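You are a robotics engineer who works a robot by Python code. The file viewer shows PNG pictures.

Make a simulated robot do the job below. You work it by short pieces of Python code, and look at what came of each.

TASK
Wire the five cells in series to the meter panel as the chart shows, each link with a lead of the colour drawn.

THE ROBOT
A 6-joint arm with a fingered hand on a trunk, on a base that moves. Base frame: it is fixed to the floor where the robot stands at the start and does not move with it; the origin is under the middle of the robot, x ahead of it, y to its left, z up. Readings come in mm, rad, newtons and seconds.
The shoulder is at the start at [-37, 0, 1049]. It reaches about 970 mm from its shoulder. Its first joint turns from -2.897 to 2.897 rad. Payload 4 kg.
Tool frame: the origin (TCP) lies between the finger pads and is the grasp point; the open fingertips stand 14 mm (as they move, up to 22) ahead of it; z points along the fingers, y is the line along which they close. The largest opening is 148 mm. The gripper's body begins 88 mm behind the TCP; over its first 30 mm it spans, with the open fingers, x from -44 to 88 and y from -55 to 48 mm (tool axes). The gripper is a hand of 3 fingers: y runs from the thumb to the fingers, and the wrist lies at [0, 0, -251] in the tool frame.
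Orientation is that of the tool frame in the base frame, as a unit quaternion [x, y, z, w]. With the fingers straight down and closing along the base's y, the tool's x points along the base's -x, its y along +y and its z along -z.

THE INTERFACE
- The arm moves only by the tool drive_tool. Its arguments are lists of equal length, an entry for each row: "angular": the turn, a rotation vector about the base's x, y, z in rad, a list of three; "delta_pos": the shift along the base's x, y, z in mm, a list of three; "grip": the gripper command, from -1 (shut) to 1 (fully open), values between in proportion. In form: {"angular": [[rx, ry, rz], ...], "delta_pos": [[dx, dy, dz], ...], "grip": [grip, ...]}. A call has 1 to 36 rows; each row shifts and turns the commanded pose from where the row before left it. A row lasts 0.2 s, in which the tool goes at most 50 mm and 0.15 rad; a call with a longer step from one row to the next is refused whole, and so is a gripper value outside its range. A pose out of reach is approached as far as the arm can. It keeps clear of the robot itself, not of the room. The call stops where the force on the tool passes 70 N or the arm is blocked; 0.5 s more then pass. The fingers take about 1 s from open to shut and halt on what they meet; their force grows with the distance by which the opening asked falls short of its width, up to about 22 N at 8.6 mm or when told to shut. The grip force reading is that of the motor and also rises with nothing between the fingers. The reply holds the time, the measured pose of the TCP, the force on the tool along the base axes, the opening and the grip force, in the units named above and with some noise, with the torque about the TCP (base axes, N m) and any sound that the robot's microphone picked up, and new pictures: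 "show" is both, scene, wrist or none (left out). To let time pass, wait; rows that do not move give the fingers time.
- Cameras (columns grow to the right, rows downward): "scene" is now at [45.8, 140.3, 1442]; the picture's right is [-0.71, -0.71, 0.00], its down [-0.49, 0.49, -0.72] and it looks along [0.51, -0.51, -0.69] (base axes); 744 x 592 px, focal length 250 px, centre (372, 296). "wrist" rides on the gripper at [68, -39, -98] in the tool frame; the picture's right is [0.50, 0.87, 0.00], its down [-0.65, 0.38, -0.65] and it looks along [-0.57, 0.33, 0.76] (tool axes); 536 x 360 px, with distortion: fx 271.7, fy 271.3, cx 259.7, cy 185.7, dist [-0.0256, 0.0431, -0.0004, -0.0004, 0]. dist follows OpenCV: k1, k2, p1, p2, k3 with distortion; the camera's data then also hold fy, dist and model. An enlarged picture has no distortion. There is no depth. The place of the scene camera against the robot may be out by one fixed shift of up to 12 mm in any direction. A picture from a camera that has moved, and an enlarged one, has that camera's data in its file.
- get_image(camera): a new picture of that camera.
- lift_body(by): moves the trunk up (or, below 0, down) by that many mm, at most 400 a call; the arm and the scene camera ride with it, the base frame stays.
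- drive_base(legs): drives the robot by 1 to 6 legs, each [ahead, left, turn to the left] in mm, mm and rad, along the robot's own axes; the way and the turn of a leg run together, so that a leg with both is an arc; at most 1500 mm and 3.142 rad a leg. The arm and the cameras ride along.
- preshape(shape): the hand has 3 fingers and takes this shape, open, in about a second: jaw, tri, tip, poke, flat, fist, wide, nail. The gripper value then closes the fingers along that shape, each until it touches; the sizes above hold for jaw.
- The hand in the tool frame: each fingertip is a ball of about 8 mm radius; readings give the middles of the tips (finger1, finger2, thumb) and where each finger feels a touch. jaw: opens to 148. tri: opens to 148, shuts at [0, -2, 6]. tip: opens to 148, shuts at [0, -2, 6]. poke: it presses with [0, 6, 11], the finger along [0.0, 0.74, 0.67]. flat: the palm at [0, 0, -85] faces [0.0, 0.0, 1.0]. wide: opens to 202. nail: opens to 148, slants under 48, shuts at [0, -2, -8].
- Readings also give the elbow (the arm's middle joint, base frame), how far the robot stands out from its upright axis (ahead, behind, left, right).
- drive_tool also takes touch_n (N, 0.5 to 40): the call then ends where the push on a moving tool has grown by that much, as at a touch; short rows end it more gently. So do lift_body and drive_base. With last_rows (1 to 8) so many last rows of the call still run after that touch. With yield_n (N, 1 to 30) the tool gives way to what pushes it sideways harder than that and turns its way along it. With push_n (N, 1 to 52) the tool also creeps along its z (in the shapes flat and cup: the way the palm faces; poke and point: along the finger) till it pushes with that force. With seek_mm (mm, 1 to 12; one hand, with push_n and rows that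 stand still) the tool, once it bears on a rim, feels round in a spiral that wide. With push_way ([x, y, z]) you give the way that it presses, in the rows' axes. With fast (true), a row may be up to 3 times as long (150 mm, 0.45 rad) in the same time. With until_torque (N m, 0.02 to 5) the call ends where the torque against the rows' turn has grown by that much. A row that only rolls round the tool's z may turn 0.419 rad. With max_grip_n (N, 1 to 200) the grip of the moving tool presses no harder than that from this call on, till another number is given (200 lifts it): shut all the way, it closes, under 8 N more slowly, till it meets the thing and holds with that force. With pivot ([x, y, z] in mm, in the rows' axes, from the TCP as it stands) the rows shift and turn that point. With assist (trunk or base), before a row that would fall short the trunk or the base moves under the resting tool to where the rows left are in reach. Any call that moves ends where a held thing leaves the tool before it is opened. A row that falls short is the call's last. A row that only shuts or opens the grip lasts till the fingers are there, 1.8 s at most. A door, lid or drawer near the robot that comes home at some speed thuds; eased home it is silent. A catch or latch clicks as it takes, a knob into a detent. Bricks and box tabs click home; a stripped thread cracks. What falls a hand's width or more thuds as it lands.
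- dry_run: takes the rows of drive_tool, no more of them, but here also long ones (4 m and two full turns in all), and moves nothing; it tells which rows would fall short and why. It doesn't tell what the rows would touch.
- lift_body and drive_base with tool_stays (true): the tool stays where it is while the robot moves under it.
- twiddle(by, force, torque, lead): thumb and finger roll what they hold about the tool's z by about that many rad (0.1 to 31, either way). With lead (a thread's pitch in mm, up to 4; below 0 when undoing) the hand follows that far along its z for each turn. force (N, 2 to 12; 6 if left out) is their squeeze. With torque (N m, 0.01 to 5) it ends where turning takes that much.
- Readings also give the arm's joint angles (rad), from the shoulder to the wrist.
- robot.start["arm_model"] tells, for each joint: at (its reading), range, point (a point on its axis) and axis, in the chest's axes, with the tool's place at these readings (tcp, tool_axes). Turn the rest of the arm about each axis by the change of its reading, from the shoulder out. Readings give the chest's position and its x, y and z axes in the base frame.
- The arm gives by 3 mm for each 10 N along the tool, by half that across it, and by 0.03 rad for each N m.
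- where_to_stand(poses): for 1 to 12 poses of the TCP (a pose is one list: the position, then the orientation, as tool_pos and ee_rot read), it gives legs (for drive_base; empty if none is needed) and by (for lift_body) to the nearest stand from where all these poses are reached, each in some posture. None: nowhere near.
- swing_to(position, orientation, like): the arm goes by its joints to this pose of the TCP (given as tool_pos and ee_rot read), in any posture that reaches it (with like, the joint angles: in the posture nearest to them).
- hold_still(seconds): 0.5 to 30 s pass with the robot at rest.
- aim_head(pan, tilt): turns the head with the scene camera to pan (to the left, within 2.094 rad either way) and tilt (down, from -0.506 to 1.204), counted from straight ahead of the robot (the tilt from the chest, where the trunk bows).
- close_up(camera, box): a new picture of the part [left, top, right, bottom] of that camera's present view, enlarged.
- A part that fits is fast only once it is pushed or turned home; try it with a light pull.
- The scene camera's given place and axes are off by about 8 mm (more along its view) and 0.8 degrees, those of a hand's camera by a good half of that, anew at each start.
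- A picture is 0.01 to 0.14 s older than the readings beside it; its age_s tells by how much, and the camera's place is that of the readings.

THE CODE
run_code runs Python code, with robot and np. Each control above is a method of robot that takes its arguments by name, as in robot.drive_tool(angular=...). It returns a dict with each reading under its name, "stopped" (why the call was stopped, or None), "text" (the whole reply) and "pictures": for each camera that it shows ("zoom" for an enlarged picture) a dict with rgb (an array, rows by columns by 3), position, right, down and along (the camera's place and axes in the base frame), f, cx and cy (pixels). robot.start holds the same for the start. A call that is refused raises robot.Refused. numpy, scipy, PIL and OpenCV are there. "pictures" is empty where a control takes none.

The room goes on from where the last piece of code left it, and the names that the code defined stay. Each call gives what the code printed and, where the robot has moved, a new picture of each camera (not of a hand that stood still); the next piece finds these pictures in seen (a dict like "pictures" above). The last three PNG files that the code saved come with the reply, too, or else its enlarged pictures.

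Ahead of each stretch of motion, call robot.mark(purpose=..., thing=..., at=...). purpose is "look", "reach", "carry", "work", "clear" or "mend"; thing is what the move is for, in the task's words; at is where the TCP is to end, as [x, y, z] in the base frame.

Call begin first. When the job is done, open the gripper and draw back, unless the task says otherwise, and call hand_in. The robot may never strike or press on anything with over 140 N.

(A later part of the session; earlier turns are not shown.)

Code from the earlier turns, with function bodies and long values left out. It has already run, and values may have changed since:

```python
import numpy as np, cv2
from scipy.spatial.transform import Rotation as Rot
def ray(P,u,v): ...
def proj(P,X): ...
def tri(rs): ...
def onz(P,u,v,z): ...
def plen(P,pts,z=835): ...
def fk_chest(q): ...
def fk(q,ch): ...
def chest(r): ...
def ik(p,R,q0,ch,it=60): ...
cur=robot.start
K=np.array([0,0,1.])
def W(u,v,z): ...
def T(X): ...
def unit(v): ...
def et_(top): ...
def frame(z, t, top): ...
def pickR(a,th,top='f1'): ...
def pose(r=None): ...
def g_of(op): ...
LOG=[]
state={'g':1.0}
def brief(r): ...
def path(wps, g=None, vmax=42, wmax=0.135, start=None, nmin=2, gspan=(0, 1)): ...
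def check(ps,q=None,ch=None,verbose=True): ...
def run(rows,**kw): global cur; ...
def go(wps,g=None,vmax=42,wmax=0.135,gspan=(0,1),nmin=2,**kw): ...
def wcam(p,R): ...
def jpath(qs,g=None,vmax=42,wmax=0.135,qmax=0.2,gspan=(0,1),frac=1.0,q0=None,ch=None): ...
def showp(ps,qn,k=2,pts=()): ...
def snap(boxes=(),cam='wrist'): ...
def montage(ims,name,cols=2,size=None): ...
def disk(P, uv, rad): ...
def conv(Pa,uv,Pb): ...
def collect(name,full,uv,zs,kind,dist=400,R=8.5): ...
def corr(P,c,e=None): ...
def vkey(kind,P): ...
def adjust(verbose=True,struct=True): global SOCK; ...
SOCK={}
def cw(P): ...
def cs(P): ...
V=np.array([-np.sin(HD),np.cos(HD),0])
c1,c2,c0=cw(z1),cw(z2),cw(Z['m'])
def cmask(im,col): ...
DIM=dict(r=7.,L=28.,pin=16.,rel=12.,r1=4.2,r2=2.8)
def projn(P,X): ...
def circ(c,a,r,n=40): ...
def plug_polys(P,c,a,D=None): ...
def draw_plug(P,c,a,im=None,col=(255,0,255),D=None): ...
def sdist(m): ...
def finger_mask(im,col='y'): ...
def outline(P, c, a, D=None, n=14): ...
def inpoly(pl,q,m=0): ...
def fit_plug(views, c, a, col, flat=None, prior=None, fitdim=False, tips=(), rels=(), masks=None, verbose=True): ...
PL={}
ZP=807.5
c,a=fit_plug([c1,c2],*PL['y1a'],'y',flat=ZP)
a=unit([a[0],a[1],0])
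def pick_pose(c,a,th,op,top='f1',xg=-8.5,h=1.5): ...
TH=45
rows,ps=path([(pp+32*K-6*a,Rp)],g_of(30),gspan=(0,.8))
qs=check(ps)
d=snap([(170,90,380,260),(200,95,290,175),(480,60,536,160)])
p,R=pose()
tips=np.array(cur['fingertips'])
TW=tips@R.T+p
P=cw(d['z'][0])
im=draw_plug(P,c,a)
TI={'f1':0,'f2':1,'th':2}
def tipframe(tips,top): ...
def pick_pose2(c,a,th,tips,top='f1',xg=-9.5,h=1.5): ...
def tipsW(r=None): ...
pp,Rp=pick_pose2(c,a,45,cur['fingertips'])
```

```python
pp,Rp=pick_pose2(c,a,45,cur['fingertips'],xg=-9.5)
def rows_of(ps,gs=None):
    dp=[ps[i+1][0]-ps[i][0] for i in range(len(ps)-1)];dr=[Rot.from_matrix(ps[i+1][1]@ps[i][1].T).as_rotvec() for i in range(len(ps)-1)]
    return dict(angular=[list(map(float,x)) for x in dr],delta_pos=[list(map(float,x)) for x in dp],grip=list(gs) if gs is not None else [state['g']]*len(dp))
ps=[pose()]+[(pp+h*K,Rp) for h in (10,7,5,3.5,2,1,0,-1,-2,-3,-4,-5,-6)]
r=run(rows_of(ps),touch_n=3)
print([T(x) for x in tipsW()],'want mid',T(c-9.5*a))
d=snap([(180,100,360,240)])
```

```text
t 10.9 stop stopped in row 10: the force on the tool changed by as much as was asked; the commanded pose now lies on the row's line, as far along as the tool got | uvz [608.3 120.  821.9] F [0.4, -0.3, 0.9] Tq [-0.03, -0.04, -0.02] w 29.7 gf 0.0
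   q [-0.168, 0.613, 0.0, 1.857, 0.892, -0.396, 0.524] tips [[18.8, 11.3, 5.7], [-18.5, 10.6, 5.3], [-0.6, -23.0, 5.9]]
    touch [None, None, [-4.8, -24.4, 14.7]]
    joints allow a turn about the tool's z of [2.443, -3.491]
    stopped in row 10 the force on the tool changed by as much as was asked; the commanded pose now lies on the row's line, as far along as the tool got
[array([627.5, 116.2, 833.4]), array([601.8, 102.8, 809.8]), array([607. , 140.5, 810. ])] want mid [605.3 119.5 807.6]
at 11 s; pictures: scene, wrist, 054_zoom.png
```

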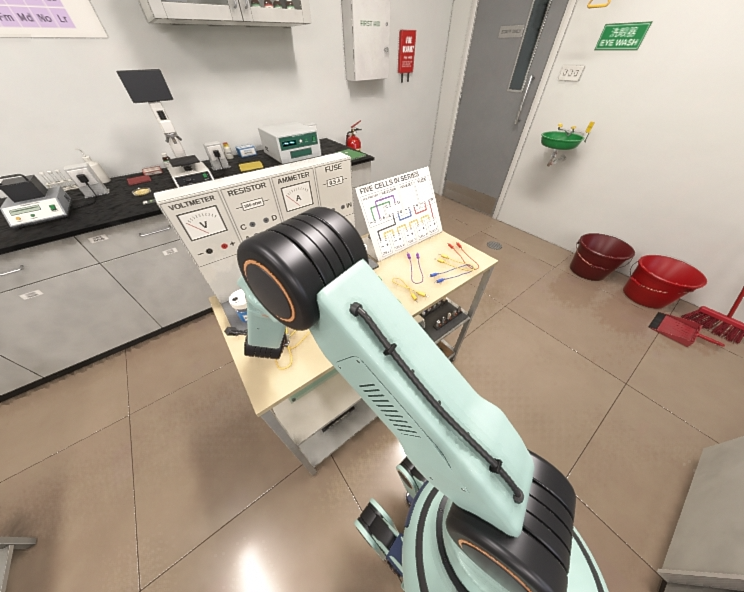

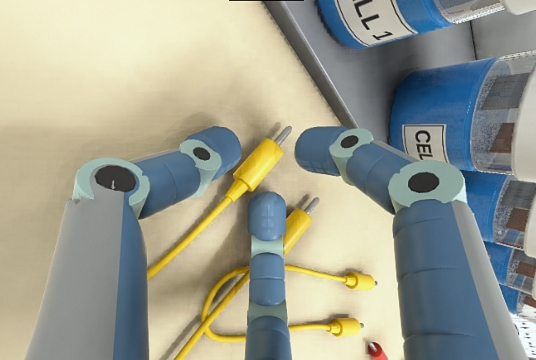

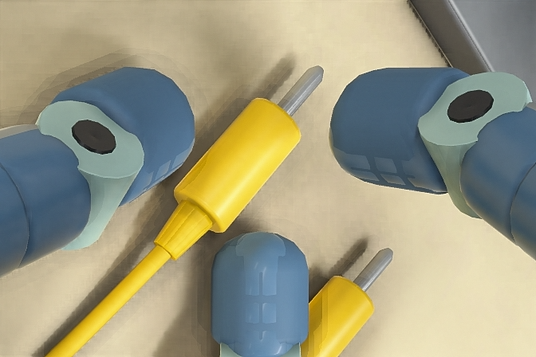

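```python
z3=[0.,0.,0.]
rows=dict(angular=[z3]*4,delta_pos=[list(-1.2*V-0.5*K+0.3*a),list(-.6*V-0.8*K),list(-0.8*K),z3],grip=[g_of(26),g_of(21),g_of(16),-1.])
rows['delta_pos']=[[float(x) for x in v] for v in rows['delta_pos']]
r=run(rows,max_grip_n=14)
print([T(x) for x in tipsW()])
d=snap([(200,105,340,215)])
```

```text
t 12.7 stop None | uvz [608.2 117.7 820.5] F [-0.9, 0.0, 0.1] Tq [0.02, 0.02, -0.02] w 16.4 gf 13.7
   q [-0.164, 0.618, 0.0, 1.857, 0.88, -0.398, 0.532] tips [[2.9, 0.7, -0.3], [-8.1, 6.8, 3.4], [-0.3, -11.3, 2.7]]
    touch [None, [-6.9, 1.7, 8.1], [-1.9, -7.1, 5.2]]
    joints allow a turn about the tool's z of [2.443, -3.491]
[array([610.1, 118.2, 822.8]), array([606.6, 108.1, 815.2]), array([607.4, 127.8, 814.8])]
at 13 s; pictures: scene, wrist, 058_zoom.png
```

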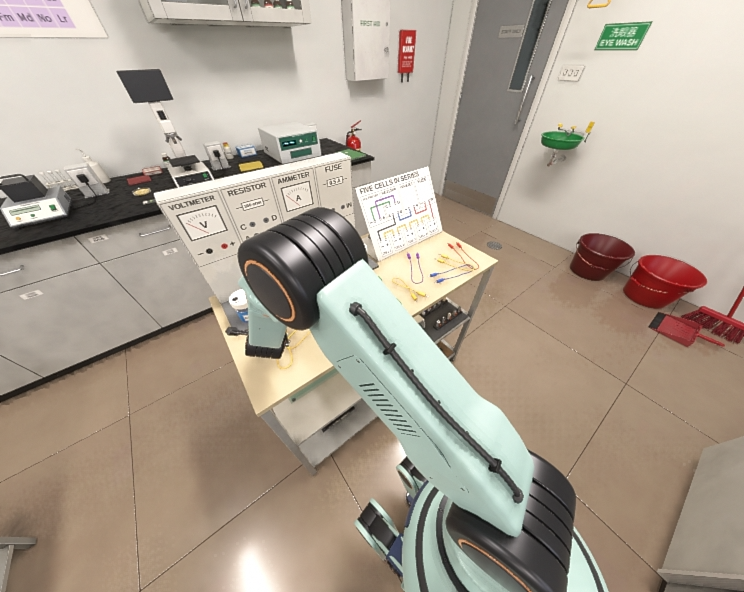

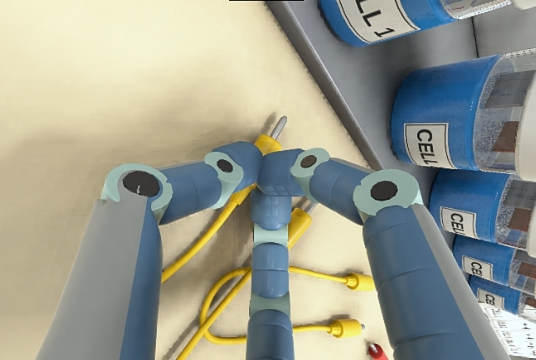

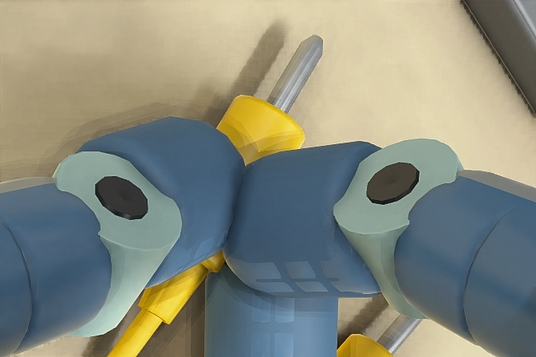

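```python
p,R=pose()
print([None if t is None else T(p+R@np.array(t)) for t in cur['touch']])
P=cw(d['z'][0])
def pad_prior(c0,a0,sc=3.,sa=.3): return lambda cc,aa: np.r_[(cc-c0)/sc,(aa-a0)/sa]
c_,a_=fit_plug([P],c+2*K,unit(a+.15*K),'y',tips=[(0,(318,37))],rels=[(0,(155,309))],prior=pad_prior(c,a))
im=draw_plug(P,c_,a_);draw_plug(P,c,a,im,(0,255,255))
for X in tipsW():
    q=projn(P,X)[0];cv2.circle(im,tuple(int(x) for x in q),3,(0,255,0),1,cv2.LINE_AA)
for t in cur['touch']:
    if t: cv2.circle(im,tuple(int(x) for x in projn(P,p+R@np.array(t))[0]),3,(255,0,0),-1)
montage([cv2.resize(im,None,fx=2,fy=2,interpolation=cv2.INTER_CUBIC)],'m.png',1)
print(cur['text'])
```

```text
[None, array([609.6, 112.9, 811. ]), array([609. , 123.2, 813.4])]
fit c [616.4 117.4 807.6] a [0.997 0.073 0.023] n [19] cost 2.1 sd [0.32 0.6  0.84 0.13 0.27] 
time: 12.7
tool_pos: [618.3, 38.1, 820.5]
ee_rot: [0.917, 0.105, 0.36, 0.133]
force: [-0.9, 0.0, 0.1]
torque: [0.02, 0.02, -0.02]
grip_width: 16.4
gripper_force: 13.7
shape: jaw
fingertips: [[2.9, 0.7, -0.3], [-8.1, 6.8, 3.4], [-0.3, -11.3, 2.7]]
touch: [-, [-6.9, 1.7, 8.1], [-1.9, -7.1, 5.2]]
joint angles: [-0.164, 0.618, 0.0, 1.857, 0.88, -0.398, 0.532]
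elbow: [256.3, 42.7, 1283.6]
joints allow a turn about the tool's z of: [2.443, -3.491]
trunk travel left (down, up): [-200.0, 117.0]
robot x, y, heading: [-0.1, -2.5, 0.003]
stands out: [639.0, 309.0, 359.0, 260.0]
chest position: [-66.9, 0.6, 1054.1]
chest axes: [[0.9839, 0.0, -0.1788], [0.0, 1.0, 0.0], [0.1788, 0.0, 0.9839]]
head pan, tilt: [-0.785, 0.764]
at 13 s; pictures: m.png
```

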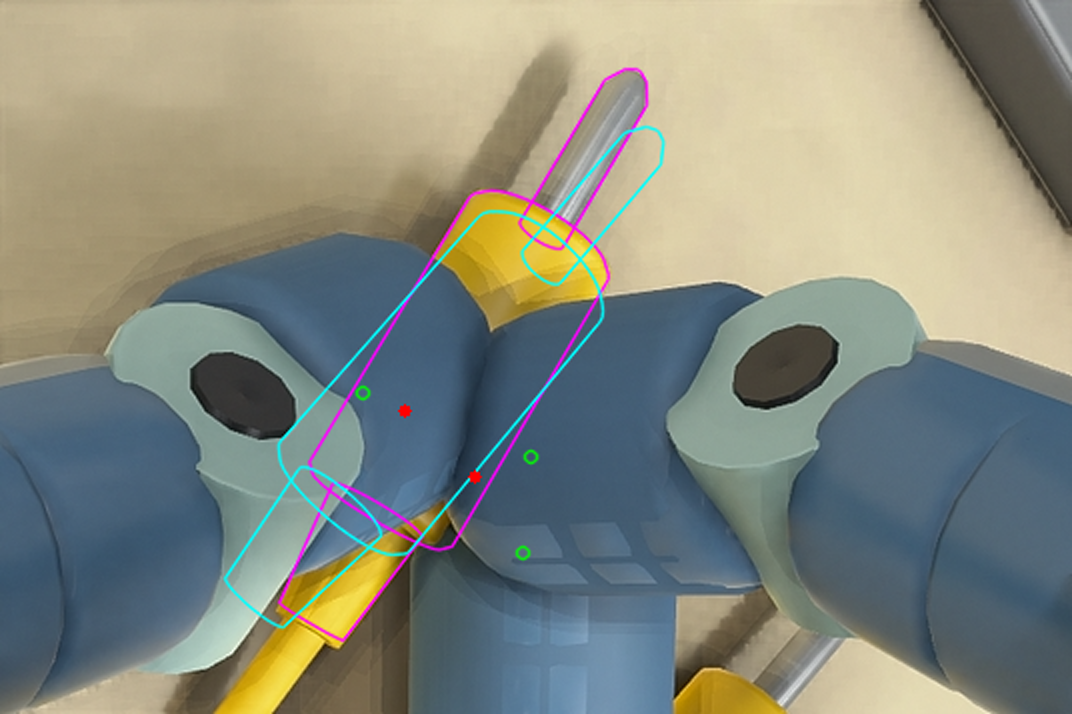

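```python
robot.mark(purpose='mend',thing='first plug of the left yellow lead',at=[float(x) for x in pp])
def rws(dps,gs=None,drs=None):
    n=len(dps);gs=[state['g']]*n if gs is None else gs
    return dict(angular=[[float(x) for x in v] for v in (drs if drs is not None else [z3]*n)],delta_pos=[[float(x) for x in v] for v in dps],grip=[float(g) for g in gs])
def touches(r=None):
    r=r or cur;p,R=pose(r)
    print('   tipsW',[T(x) for x in tipsW(r)],'touchW',[None if t is None else T(p+R@np.array(t)) for t in r.get('touch',[])])
r=run(rws([.8*K,.8*K,z3],[g_of(18),g_of(25),g_of(25)]));touches()
d=snap([(200,105,340,215)])
P=cw(d['z'][0]);c_,a_=fit_plug([P],c_,a_,'y',flat=ZP)
montage([cv2.resize(draw_plug(P,c_,a_),None,fx=2,fy=2,interpolation=cv2.INTER_CUBIC)],'m.png',1)
```

```text
t 14.1 stop None | uvz [607.8 118.1 820.6] F [0.4, 0.1, 0.0] Tq [0.02, -0.03, -0.03] w 23.7 gf 0.0
   q [-0.164, 0.613, 0.0, 1.859, 0.887, -0.394, 0.525] tips [[16.8, 8.6, 4.7], [-17.3, 10.0, 6.4], [-0.1, -21.2, 5.9]]
    joints allow a turn about the tool's z of [2.443, -3.491]
   tipsW [array([624.4, 116.2, 830.7]), array([602.8, 101.8, 808.3]), array([607.3, 137.2, 809.6])] touchW []
fit c [614.7 117.2 807.6] a [ 0.993 -0.115  0.005] n [45] cost 4.3 sd [0.14 0.13 0.15 0.15 0.32]
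at 14 s; pictures: scene, wrist, m.png
```

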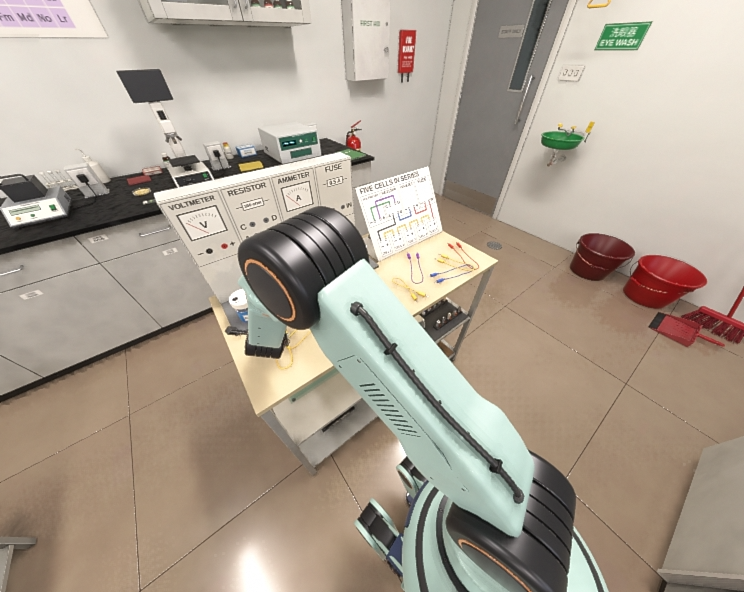

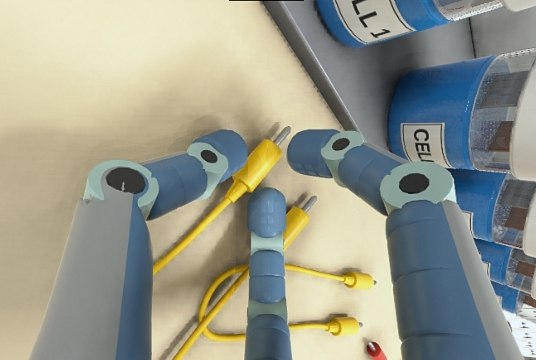

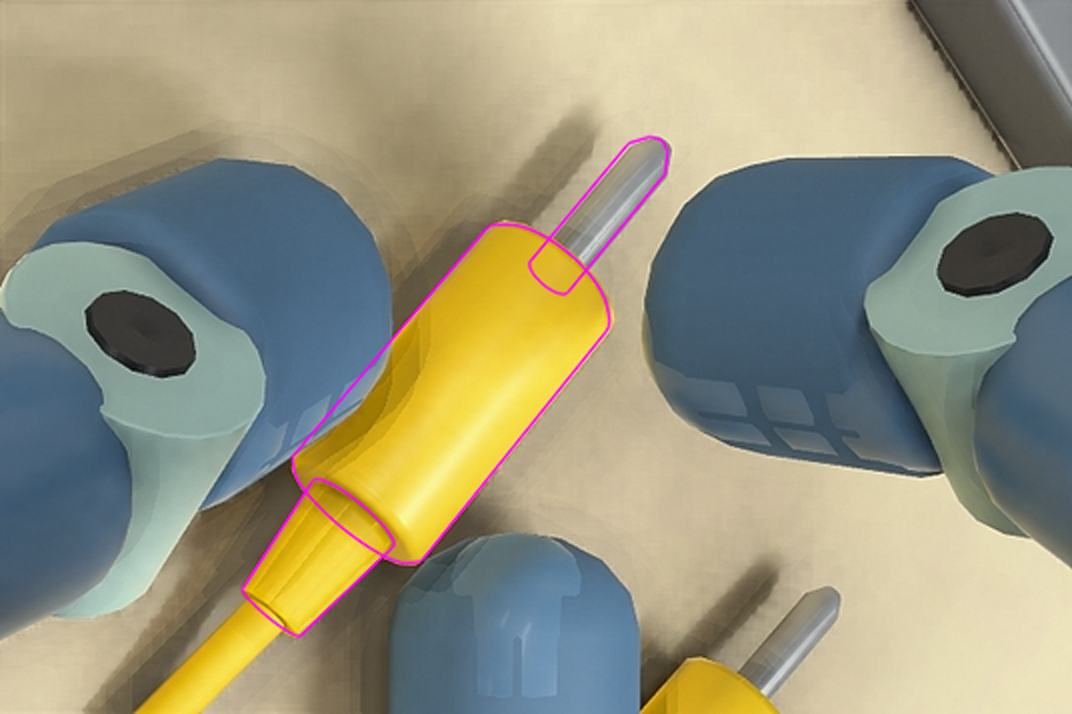

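```python
r=run(rws([-1*K-1.0*V,-1*K,-1*K,-.8*K,-.8*K,z3,z3]));touches()
r=run(rws([-.7*K,z3,z3],[g_of(19)]*3));touches()
```

```text
t 15.7 stop None | uvz [608.6 117.9 819.6] F [1.0, 0.1, 5.9] Tq [0.02, 0.01, -0.07] w 26.1 gf 0.0
   q [-0.164, 0.618, 0.0, 1.857, 0.873, -0.4, 0.543] tips [[16.5, 10.1, 5.9], [-17.3, 9.5, 5.5], [-0.6, -18.3, 5.2]]
    mean force [0.99, 0.5, 5.22]
    touch [None, [-23.5, 8.6, 11.7], [-4.2, -20.9, 14.2]]
    joints allow a turn about the tool's z of [2.443, -3.491]
   tipsW [array([626. , 114.3, 829.1]), array([602.8, 102.2, 807.8]), array([607.9, 134.2, 809.7])] touchW [None, array([602.8, 100.2, 799.2]), array([611.2, 134.5, 800.3])]
t 17.0 stop None | uvz [608.3 117.6 816.9] F [-0.2, -0.6, 3.1] Tq [0.0, 0.02, 0.02] w 18.5 gf 2.8
   q [-0.164, 0.621, 0.0, 1.857, 0.869, -0.4, 0.545] tips [[8.9, 5.4, 3.0], [-10.1, 7.4, 3.5], [0.0, -14.9, 5.1]]
    mean force [-0.6, -0.53, 1.78]
    touch [None, [-9.0, 0.8, 5.2], [-4.2, -10.4, 6.7]]
    joints allow a turn about the tool's z of [2.443, -3.491]
   tipsW [array([617.6, 115.7, 822.2]), array([605.6, 106.6, 810.4]), array([608.7, 130.9, 808.5])] touchW [None, array([606.1, 113. , 807.8]), array([607.9, 125. , 806.2])]
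at 17 s; pictures: scene, wrist
```

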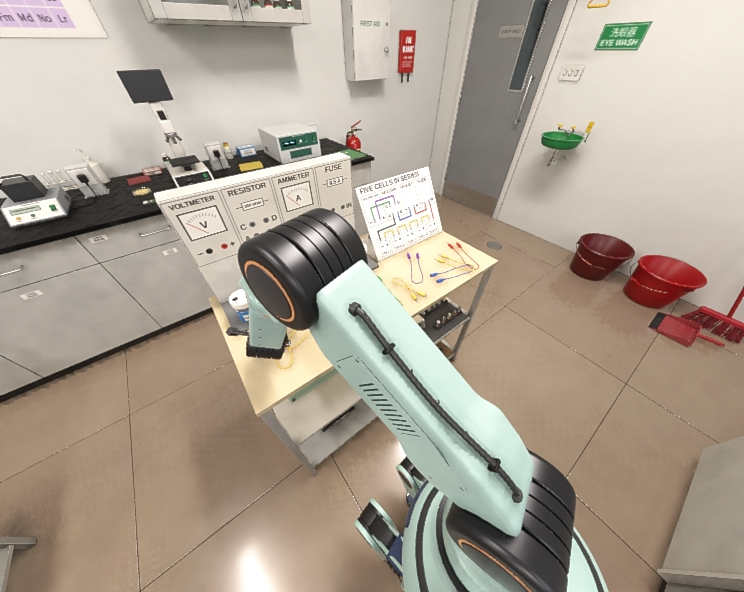

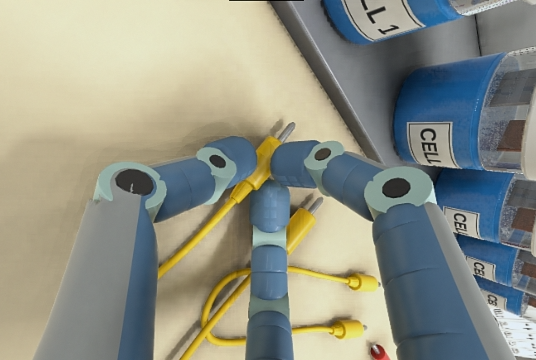

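```python
r=run(rws([-.6*K,-.4*K,z3,z3],[g_of(14),g_of(10),-1,-1]),max_grip_n=16);touches()
d=snap([(200,105,340,215)])
```

```text
t 18.0 stop None | uvz [608.5 117.2 817.1] F [-1.3, 0.5, 6.6] Tq [0.0, -0.04, 0.0] w 16.8 gf 16.0
   q [-0.162, 0.623, 0.0, 1.857, 0.86, -0.403, 0.552] tips [[3.7, 2.3, 0.0], [-9.2, 8.0, 2.6], [-0.4, -12.4, 3.7]]
    mean force [-1.04, 0.32, 6.57]
    touch [[0.5, 0.0, 7.1], [-7.7, 2.0, 6.7], [-3.0, -8.1, 5.8]]
    joints allow a turn about the tool's z of [2.443, -3.491]
   tipsW [array([611.5, 116.5, 820.2]), array([605.9, 106.1, 812. ]), array([608.1, 128.2, 810.3])] touchW [array([613.8, 116.8, 812.4]), array([608.4, 111.9, 808.1]), array([608.8, 123.1, 808.5])]
at 18 s; pictures: scene, wrist, 069_zoom.png
```

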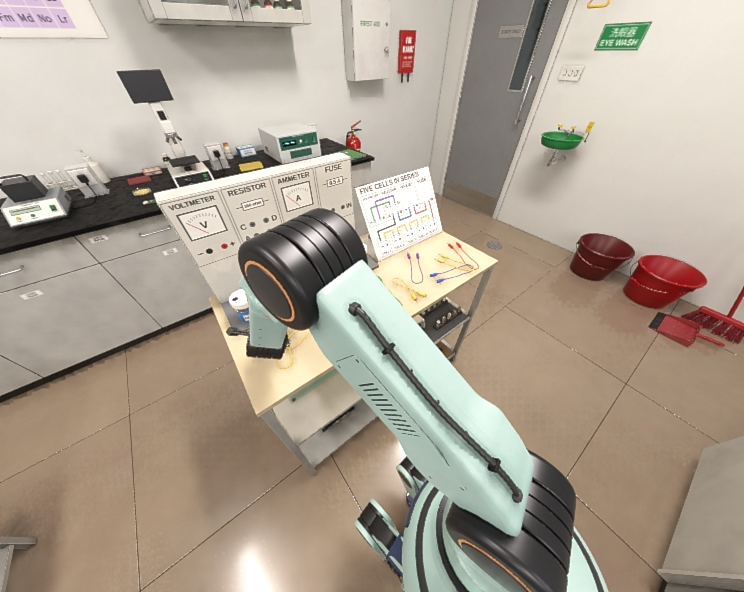

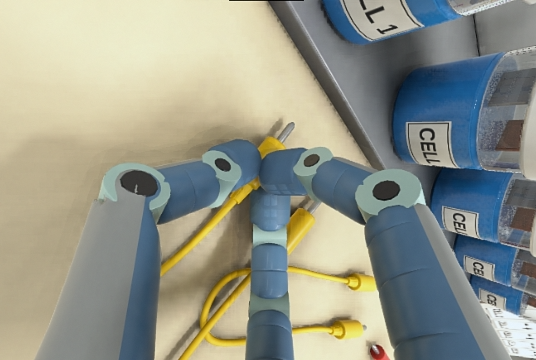

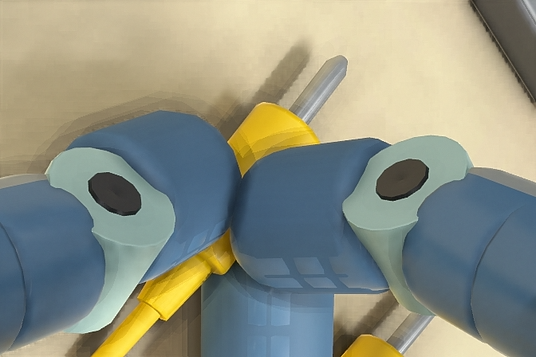

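```python
robot.mark(purpose='carry',thing='first plug of the left yellow lead, to cell 1 plus',at=[float(x) for x in SOCK['c1+']+25*K])
r=run(rws([2*K,4*K,8*K,10*K,10*K,6*K]));touches()
d=snap([(200,95,340,215)])
```

```text
t 19.4 stop stopped in row 5: the held thing left the tool; the commanded pose is now the measured one | uvz [608.1 116.9 832.3] F [-0.2, -0.4, -1.2] Tq [0.0, -0.01, 0.02] w 0.3 gf 4.7
   q [-0.164, 0.592, 0.0, 1.861, 0.923, -0.384, 0.487] tips [[7.3, 4.6, 6.9], [-7.3, 4.0, 6.5], [0.2, -8.8, 7.1]]
    joints allow a turn about the tool's z of [2.443, -3.491]
    stopped in row 5 the held thing left the tool; the commanded pose is now the measured one
   tipsW [array([618.9, 114.9, 833.5]), array([608.6, 110. , 824.4]), array([611.3, 124.6, 824.6])] touchW []
at 19 s; pictures: scene, wrist, 073_zoom.png
```

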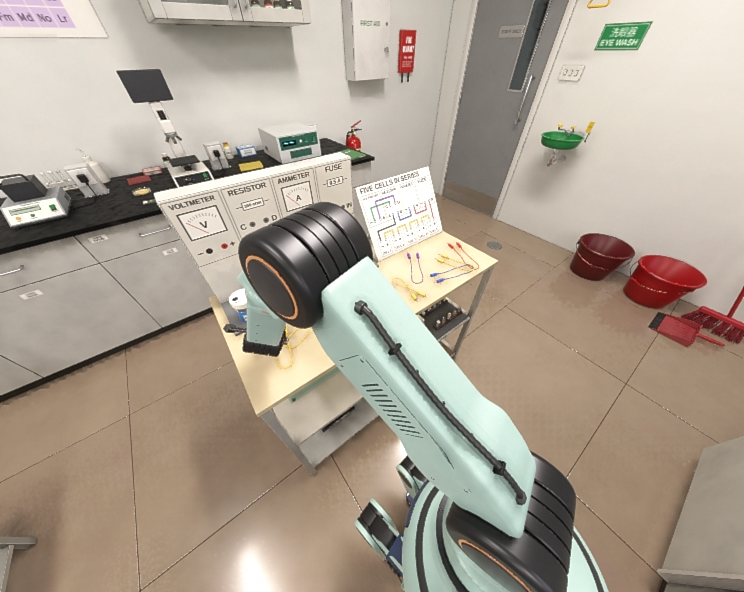

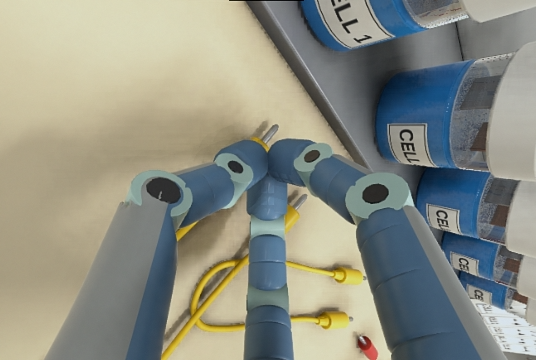

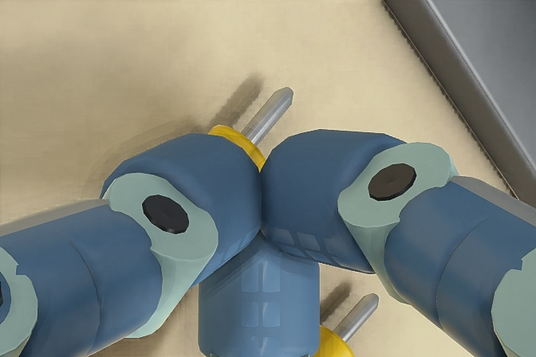

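```python
robot.mark(purpose='mend',thing='first plug of the left yellow lead',at=[float(x) for x in pp])
r=run(rws([z3,z3],[g_of(25)]*2));touches()
d=snap([(200,95,340,215)])
ZP=807.0
P=cw(d['z'][0]);c,a=fit_plug([P],c_,a_,'y',flat=ZP);a=unit([a[0],a[1],0])
montage([cv2.resize(draw_plug(P,c,a),None,fx=2,fy=2,interpolation=cv2.INTER_CUBIC)],'m.png',1)
```

```text
t 20.5 stop None | uvz [608.  116.8 832.6] F [-0.5, 0.6, 0.1] Tq [0.02, 0.03, 0.0] w 24.2 gf 0.1
   q [-0.164, 0.59, 0.0, 1.861, 0.923, -0.384, 0.487] tips [[17.9, 10.5, 5.3], [-16.5, 9.2, 5.8], [-0.8, -19.8, 6.1]]
    mean force [0.03, -0.01, -0.01]
    joints allow a turn about the tool's z of [2.443, -3.491]
   tipsW [array([626.1, 113.5, 843.5]), array([603. , 101.6, 821. ]), array([607.4, 134.3, 821.4])] touchW []
fit c [615.6 117.2 807. ] a [ 0.995 -0.1   -0.001] n [36] cost 3.0 sd [0.15 0.14 0.15 0.14 0.32]
at 21 s; pictures: scene, wrist, m.png
```

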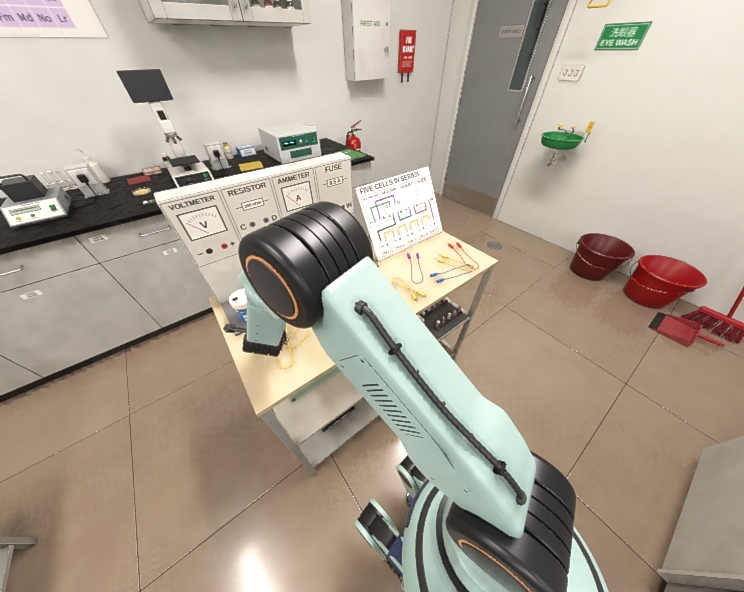

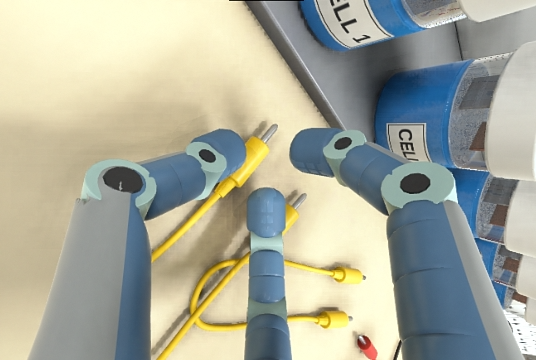

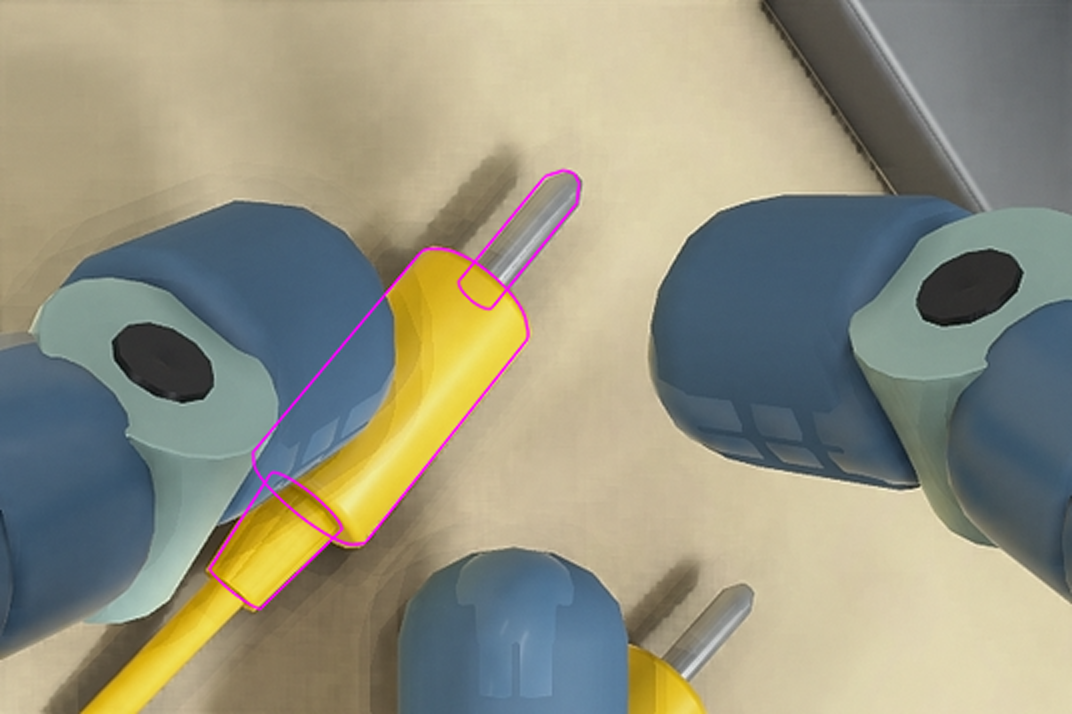

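```python
p,R=pose();tgt=W(610.2,117.8,822)
r=run(rws([(tgt-p)*.45,(tgt-p)*.35,(tgt-p)*.2,-2*K,-1.5*K,-1.2*K,z3,z3]));touches()
r=run(rws([-.7*K,z3,z3],[g_of(17),-1,-1]),max_grip_n=6);touches()
```

```text
t 22.4 stop None | uvz [611.  118.7 819. ] F [-0.4, 1.7, 6.7] Tq [0.1, -0.05, 0.04] w 25.4 gf 0.0
   q [-0.166, 0.621, 0.0, 1.85, 0.878, -0.396, 0.536] tips [[17.9, 10.5, 5.3], [-16.3, 10.5, 5.2], [0.0, -19.1, 5.2]]
    mean force [0.46, 1.37, 5.74]
    touch [None, [-23.7, 10.2, 11.3], [-4.9, -21.3, 13.1]]
    joints allow a turn about the tool's z of [2.443, -3.491]
   tipsW [array([629. , 115.4, 830. ]), array([606. , 102.5, 808.3]), array([610.5, 136. , 809.3])] touchW [None, array([605.2,  99.5, 799.2]), array([612.3, 135.5, 799.9])]
t 23.7 stop None | uvz [610.6 117.7 817.5] F [-1.0, 1.5, 2.7] Tq [0.03, 0.01, 0.02] w 17.5 gf 4.9
   q [-0.164, 0.625, 0.0, 1.847, 0.878, -0.396, 0.532] tips [[10.1, 6.3, 3.4], [-12.2, 7.6, 5.7], [0.3, -14.1, 4.7]]
    mean force [-0.34, 0.59, 2.28]
    touch [None, [-11.3, -0.2, 5.4], [-3.8, -13.4, 10.0]]
    joints allow a turn about the tool's z of [2.443, -3.491]
   tipsW [array([621.2, 115.4, 823.5]), array([608.1, 105.6, 808.2]), array([611.1, 130.4, 809.9])] touchW [None, array([606.8, 113.1, 806.5]), array([612.2, 127.8, 803.8])]
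at 24 s; pictures: scene, wrist
```

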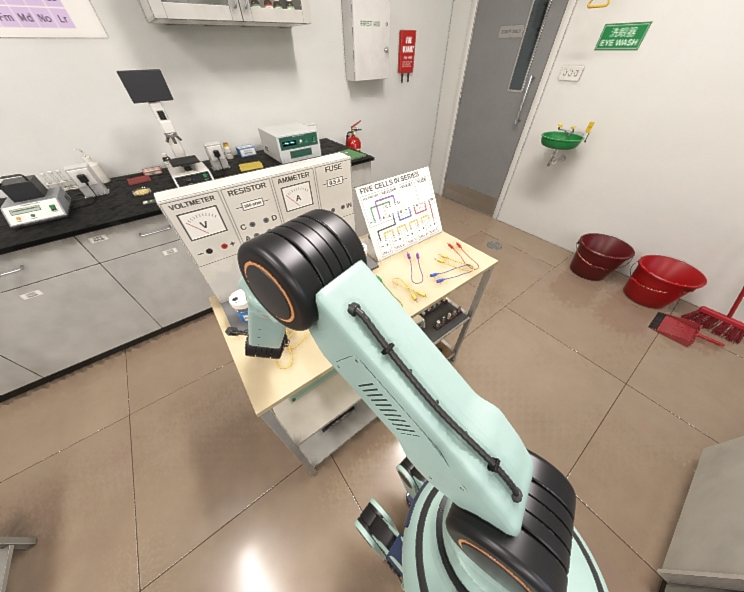

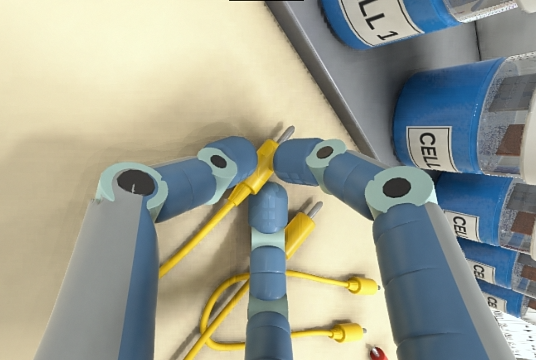

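```python
robot.mark(purpose='carry',thing='first plug of the left yellow lead, to cell 1 plus',at=[float(x) for x in SOCK['c1+']+25*K])
r=run(rws([2*K,4*K,6*K,6*K,3*K]));touches()
d=snap([(200,95,340,215)])
```

```text
t 25.1 stop None | uvz [610.1 118.9 837.9] F [0.6, 0.8, -1.1] Tq [-0.02, -0.01, 0.02] w 16.6 gf 2.7
   q [-0.166, 0.583, 0.0, 1.852, 0.956, -0.375, 0.45] tips [[9.2, 4.8, 4.8], [-11.8, 6.9, 4.8], [0.4, -14.3, 4.7]]
    touch [None, [-11.4, 1.0, 5.6], [-3.9, -9.2, 6.2]]
    joints allow a turn about the tool's z of [2.443, -3.491]
   tipsW [array([620.8, 117.6, 841.9]), array([607.1, 107.7, 829.2]), array([610.6, 131.9, 830.3])] touchW [None, array([606.6, 113.2, 827. ]), array([609.9, 125.4, 828.1])]
at 25 s; pictures: scene, wrist, 084_zoom.png
```

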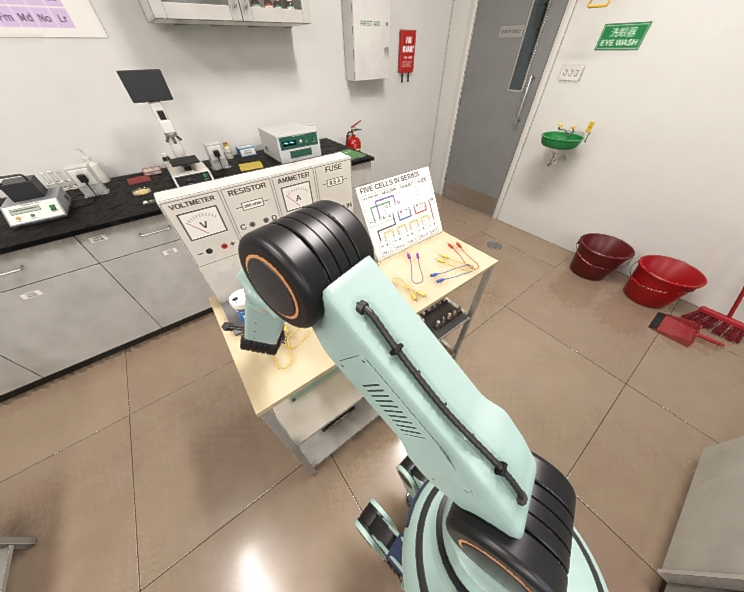

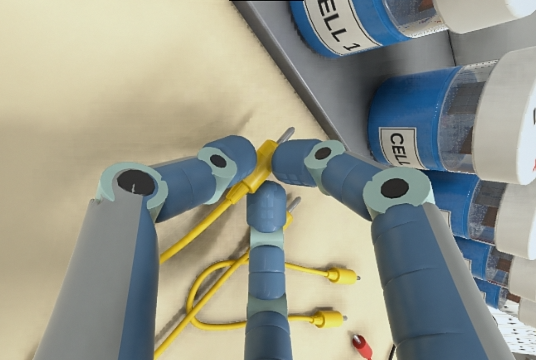

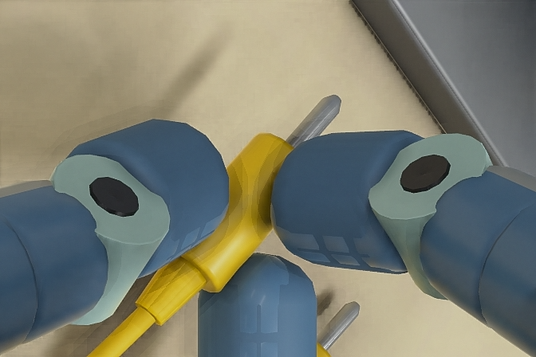

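```python
def touch_prior(r=None,sig=.6,R_=6.1):
    r=r or cur;p,R=pose(r);ts=[p+R@np.array(t) for t in r.get('touch',[]) if t is not None]
    return lambda cc,aa: np.array([(np.linalg.norm(np.cross(t-cc,aa))-R_)/sig for t in ts]+[0.])
def inhand(c,a,r=None):
    p,R=pose(r);return R.T@(c-p),R.T@a
def report(c,a,r=None):
    r=r or cur;p,R=pose(r);ch,ah=inhand(c,a,r)
    with np.printoptions(precision=2):
        print('in hand c',ch,'a',ah,'phi %.1f'%np.degrees(np.arccos(ah[2])),'az %.0f'%np.degrees(np.arctan2(ah[1],ah[0])))
        b1=unit(np.cross(ah,[0,0,1]) if ah[2]<.995 else [1,0,0]);b2=np.cross(b1,ah)
        for t in r.get('touch',[]):
            if t is not None: e=np.array(t)-ch;print('    touch x %.1f r %.1f ang %.0f'%(e@ah,np.linalg.norm(np.cross(e,ah)),np.degrees(np.arctan2(e@b1,-e@b2))))
P=cw(d['z'][0]);c2_,a2_=fit_plug([P],c+21*K,a,'y',tips=[(0,(337,98))],prior=touch_prior());report(c2_,a2_)
im1=draw_plug(P,c2_,a2_)
r=run(rws([z3]*3,[-1]*3),max_grip_n=10);touches()
d=snap([(200,95,340,215)])
montage([im1,d['z'][0]['rgb']],'m.png')
```

```text
fit c [617.8 119.5 824.5] a [ 0.991 -0.128  0.037] n [21] cost 7.7 sd [0.27 0.36 0.45 0.1  0.26] 
in hand c [-3.1  -3.16 14.78] a [0.64 0.35 0.68] phi 46.9 az 28
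    touch x -10.2 r 8.2 ang -68
    touch x -8.5 r 6.3 ang 52
t 25.9 stop None | uvz [610.2 118.8 837.7] F [-0.2, -0.9, 0.0] Tq [0.0, -0.01, 0.01] w 14.2 gf 4.6
   q [-0.166, 0.583, 0.0, 1.852, 0.956, -0.375, 0.45] tips [[6.5, 3.6, 3.6], [-11.8, 6.9, 4.8], [-0.3, -14.5, 5.8]]
    mean force [-0.4, 0.07, -0.08]
    touch [None, [-9.6, 1.5, 6.4], [-3.9, -8.7, 7.0]]
    joints allow a turn about the tool's z of [2.443, -3.491]
   tipsW [array([617.9, 117.7, 840.4]), array([607.1, 107.6, 829. ]), array([610.9, 131.6, 828.8])] touchW [None, array([608.5, 113.3, 827.6]), array([610.6, 124.8, 827.5])]
at 26 s; pictures: scene, wrist, m.png
```

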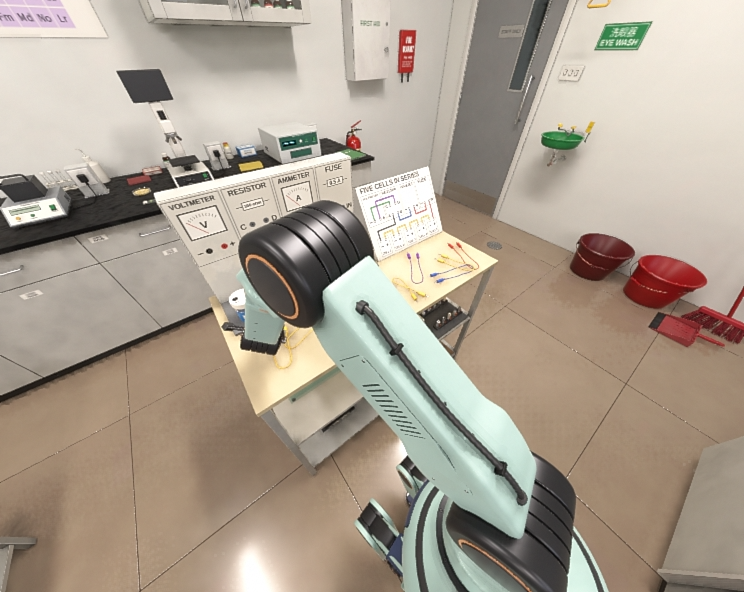

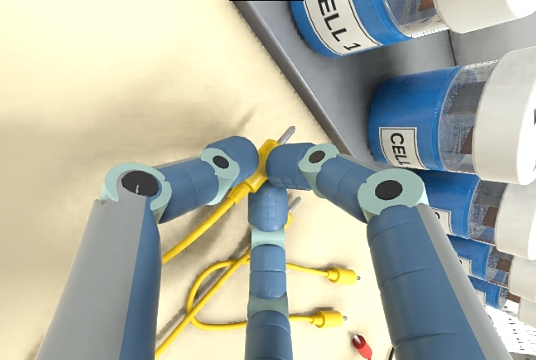

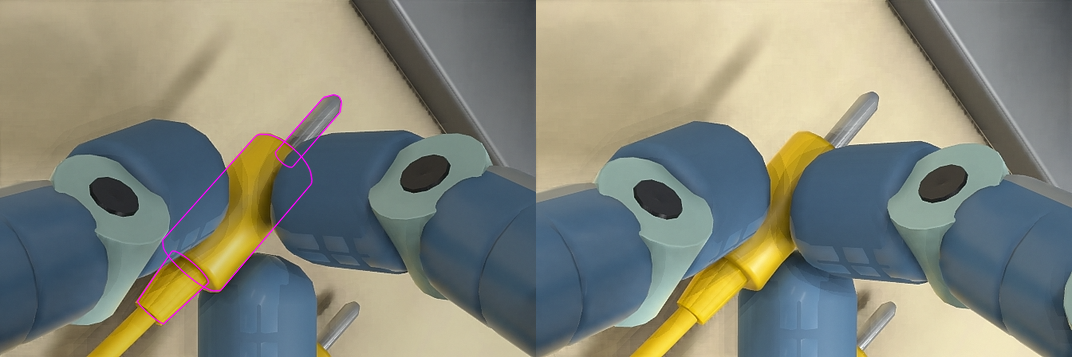

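```python
r=run(rws([z3]*3,[-1]*3),max_grip_n=14);touches()
d=snap([(200,95,340,215)])
```

```text
t 27.0 stop None | uvz [610.2 118.8 837.7] F [0.2, 1.1, -0.5] Tq [0.01, -0.02, 0.02] w 12.4 gf 9.6
   q [-0.166, 0.583, 0.0, 1.852, 0.956, -0.375, 0.45] tips [[2.9, 1.4, 0.5], [-10.4, 6.6, 4.9], [-0.1, -13.3, 5.4]]
    mean force [0.14, 0.03, -0.01]
    touch [[-0.2, 0.6, 8.4], [-8.2, 1.8, 6.8], [-2.9, -7.3, 5.9]]
    joints allow a turn about the tool's z of [2.443, -3.491]
   tipsW [array([612.8, 118.6, 839.6]), array([608. , 108.4, 829.8]), array([611. , 130.6, 829.6])] touchW [array([616.1, 117.5, 831.9]), array([609.8, 113.5, 828.3]), array([610.8, 124. , 829.4])]
at 27 s; pictures: scene, wrist, 092_zoom.png
```

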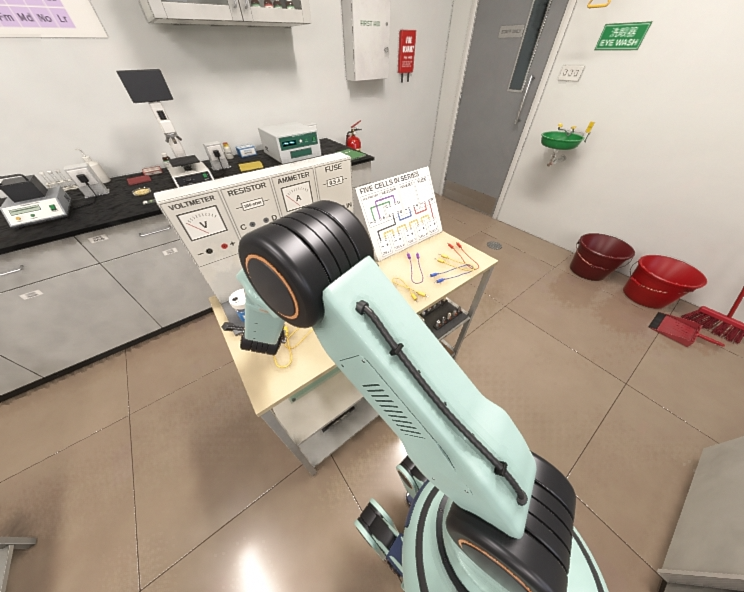

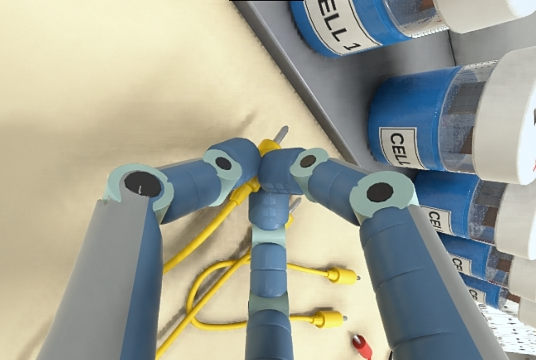

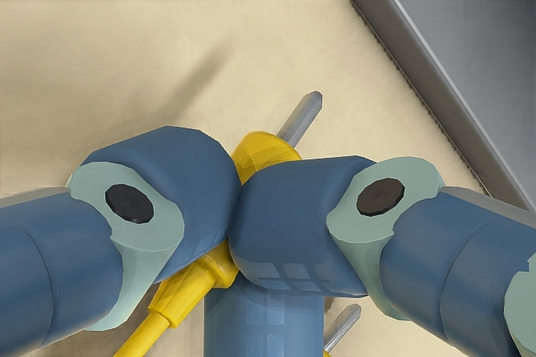

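```python
P=cw(d['z'][0]);c3,a3=fit_plug([P],c2_,unit(a2_-.25*K),'y',tips=[(0,(318,94))],rels=[(0,(158,319))],prior=touch_prior(R_=5.7));report(c3,a3);im1=draw_plug(P,c3,a3)
def still(s):
    global cur
    cur=robot.hold_still(seconds=s);LOG.append(cur);brief(cur);touches()
still(2)
d=snap([(200,95,340,215)])
s1=robot.close_up(camera='scene',box=[235,300,315,380])['pictures']['zoom']
montage([im1,d['z'][0]['rgb'],s1['rgb']],'m.png')
```

```text
fit c [617.3 120.1 824.9] a [ 0.991 -0.095 -0.095] n [13] cost 11.7 sd [0.2  0.29 0.4  0.09 0.19] 
in hand c [-2.82 -3.69 13.98] a [0.57 0.27 0.77] phi 39.3 az 26
    touch x -1.6 r 7.3 ang -22
    touch x -7.1 r 7.7 ang -70
    touch x -7.3 r 5.0 ang 40
t 29.0 stop None | uvz [610.2 118.8 837.7] F [0.0, 0.1, -0.4] Tq [0.0, 0.0, 0.0] w 11.9 gf 9.7
   q [-0.166, 0.583, 0.0, 1.852, 0.956, -0.375, 0.45] tips [[3.1, 2.1, 2.1], [-10.4, 6.6, 4.9], [-0.1, -13.3, 5.4]]
    mean force [0.1, -0.31, -0.11]
    touch [[-0.5, 1.3, 6.9], [-8.6, 1.4, 6.8], [-4.4, -8.9, 6.5]]
   tipsW [array([614.2, 117.9, 838.9]), array([608. , 108.4, 829.8]), array([611. , 130.6, 829.6])] touchW [array([615. , 116.9, 832.9]), array([609.5, 113.7, 827.9]), array([609.8, 124.9, 827.5])]
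at 29 s; pictures: scene, wrist, m.png
```

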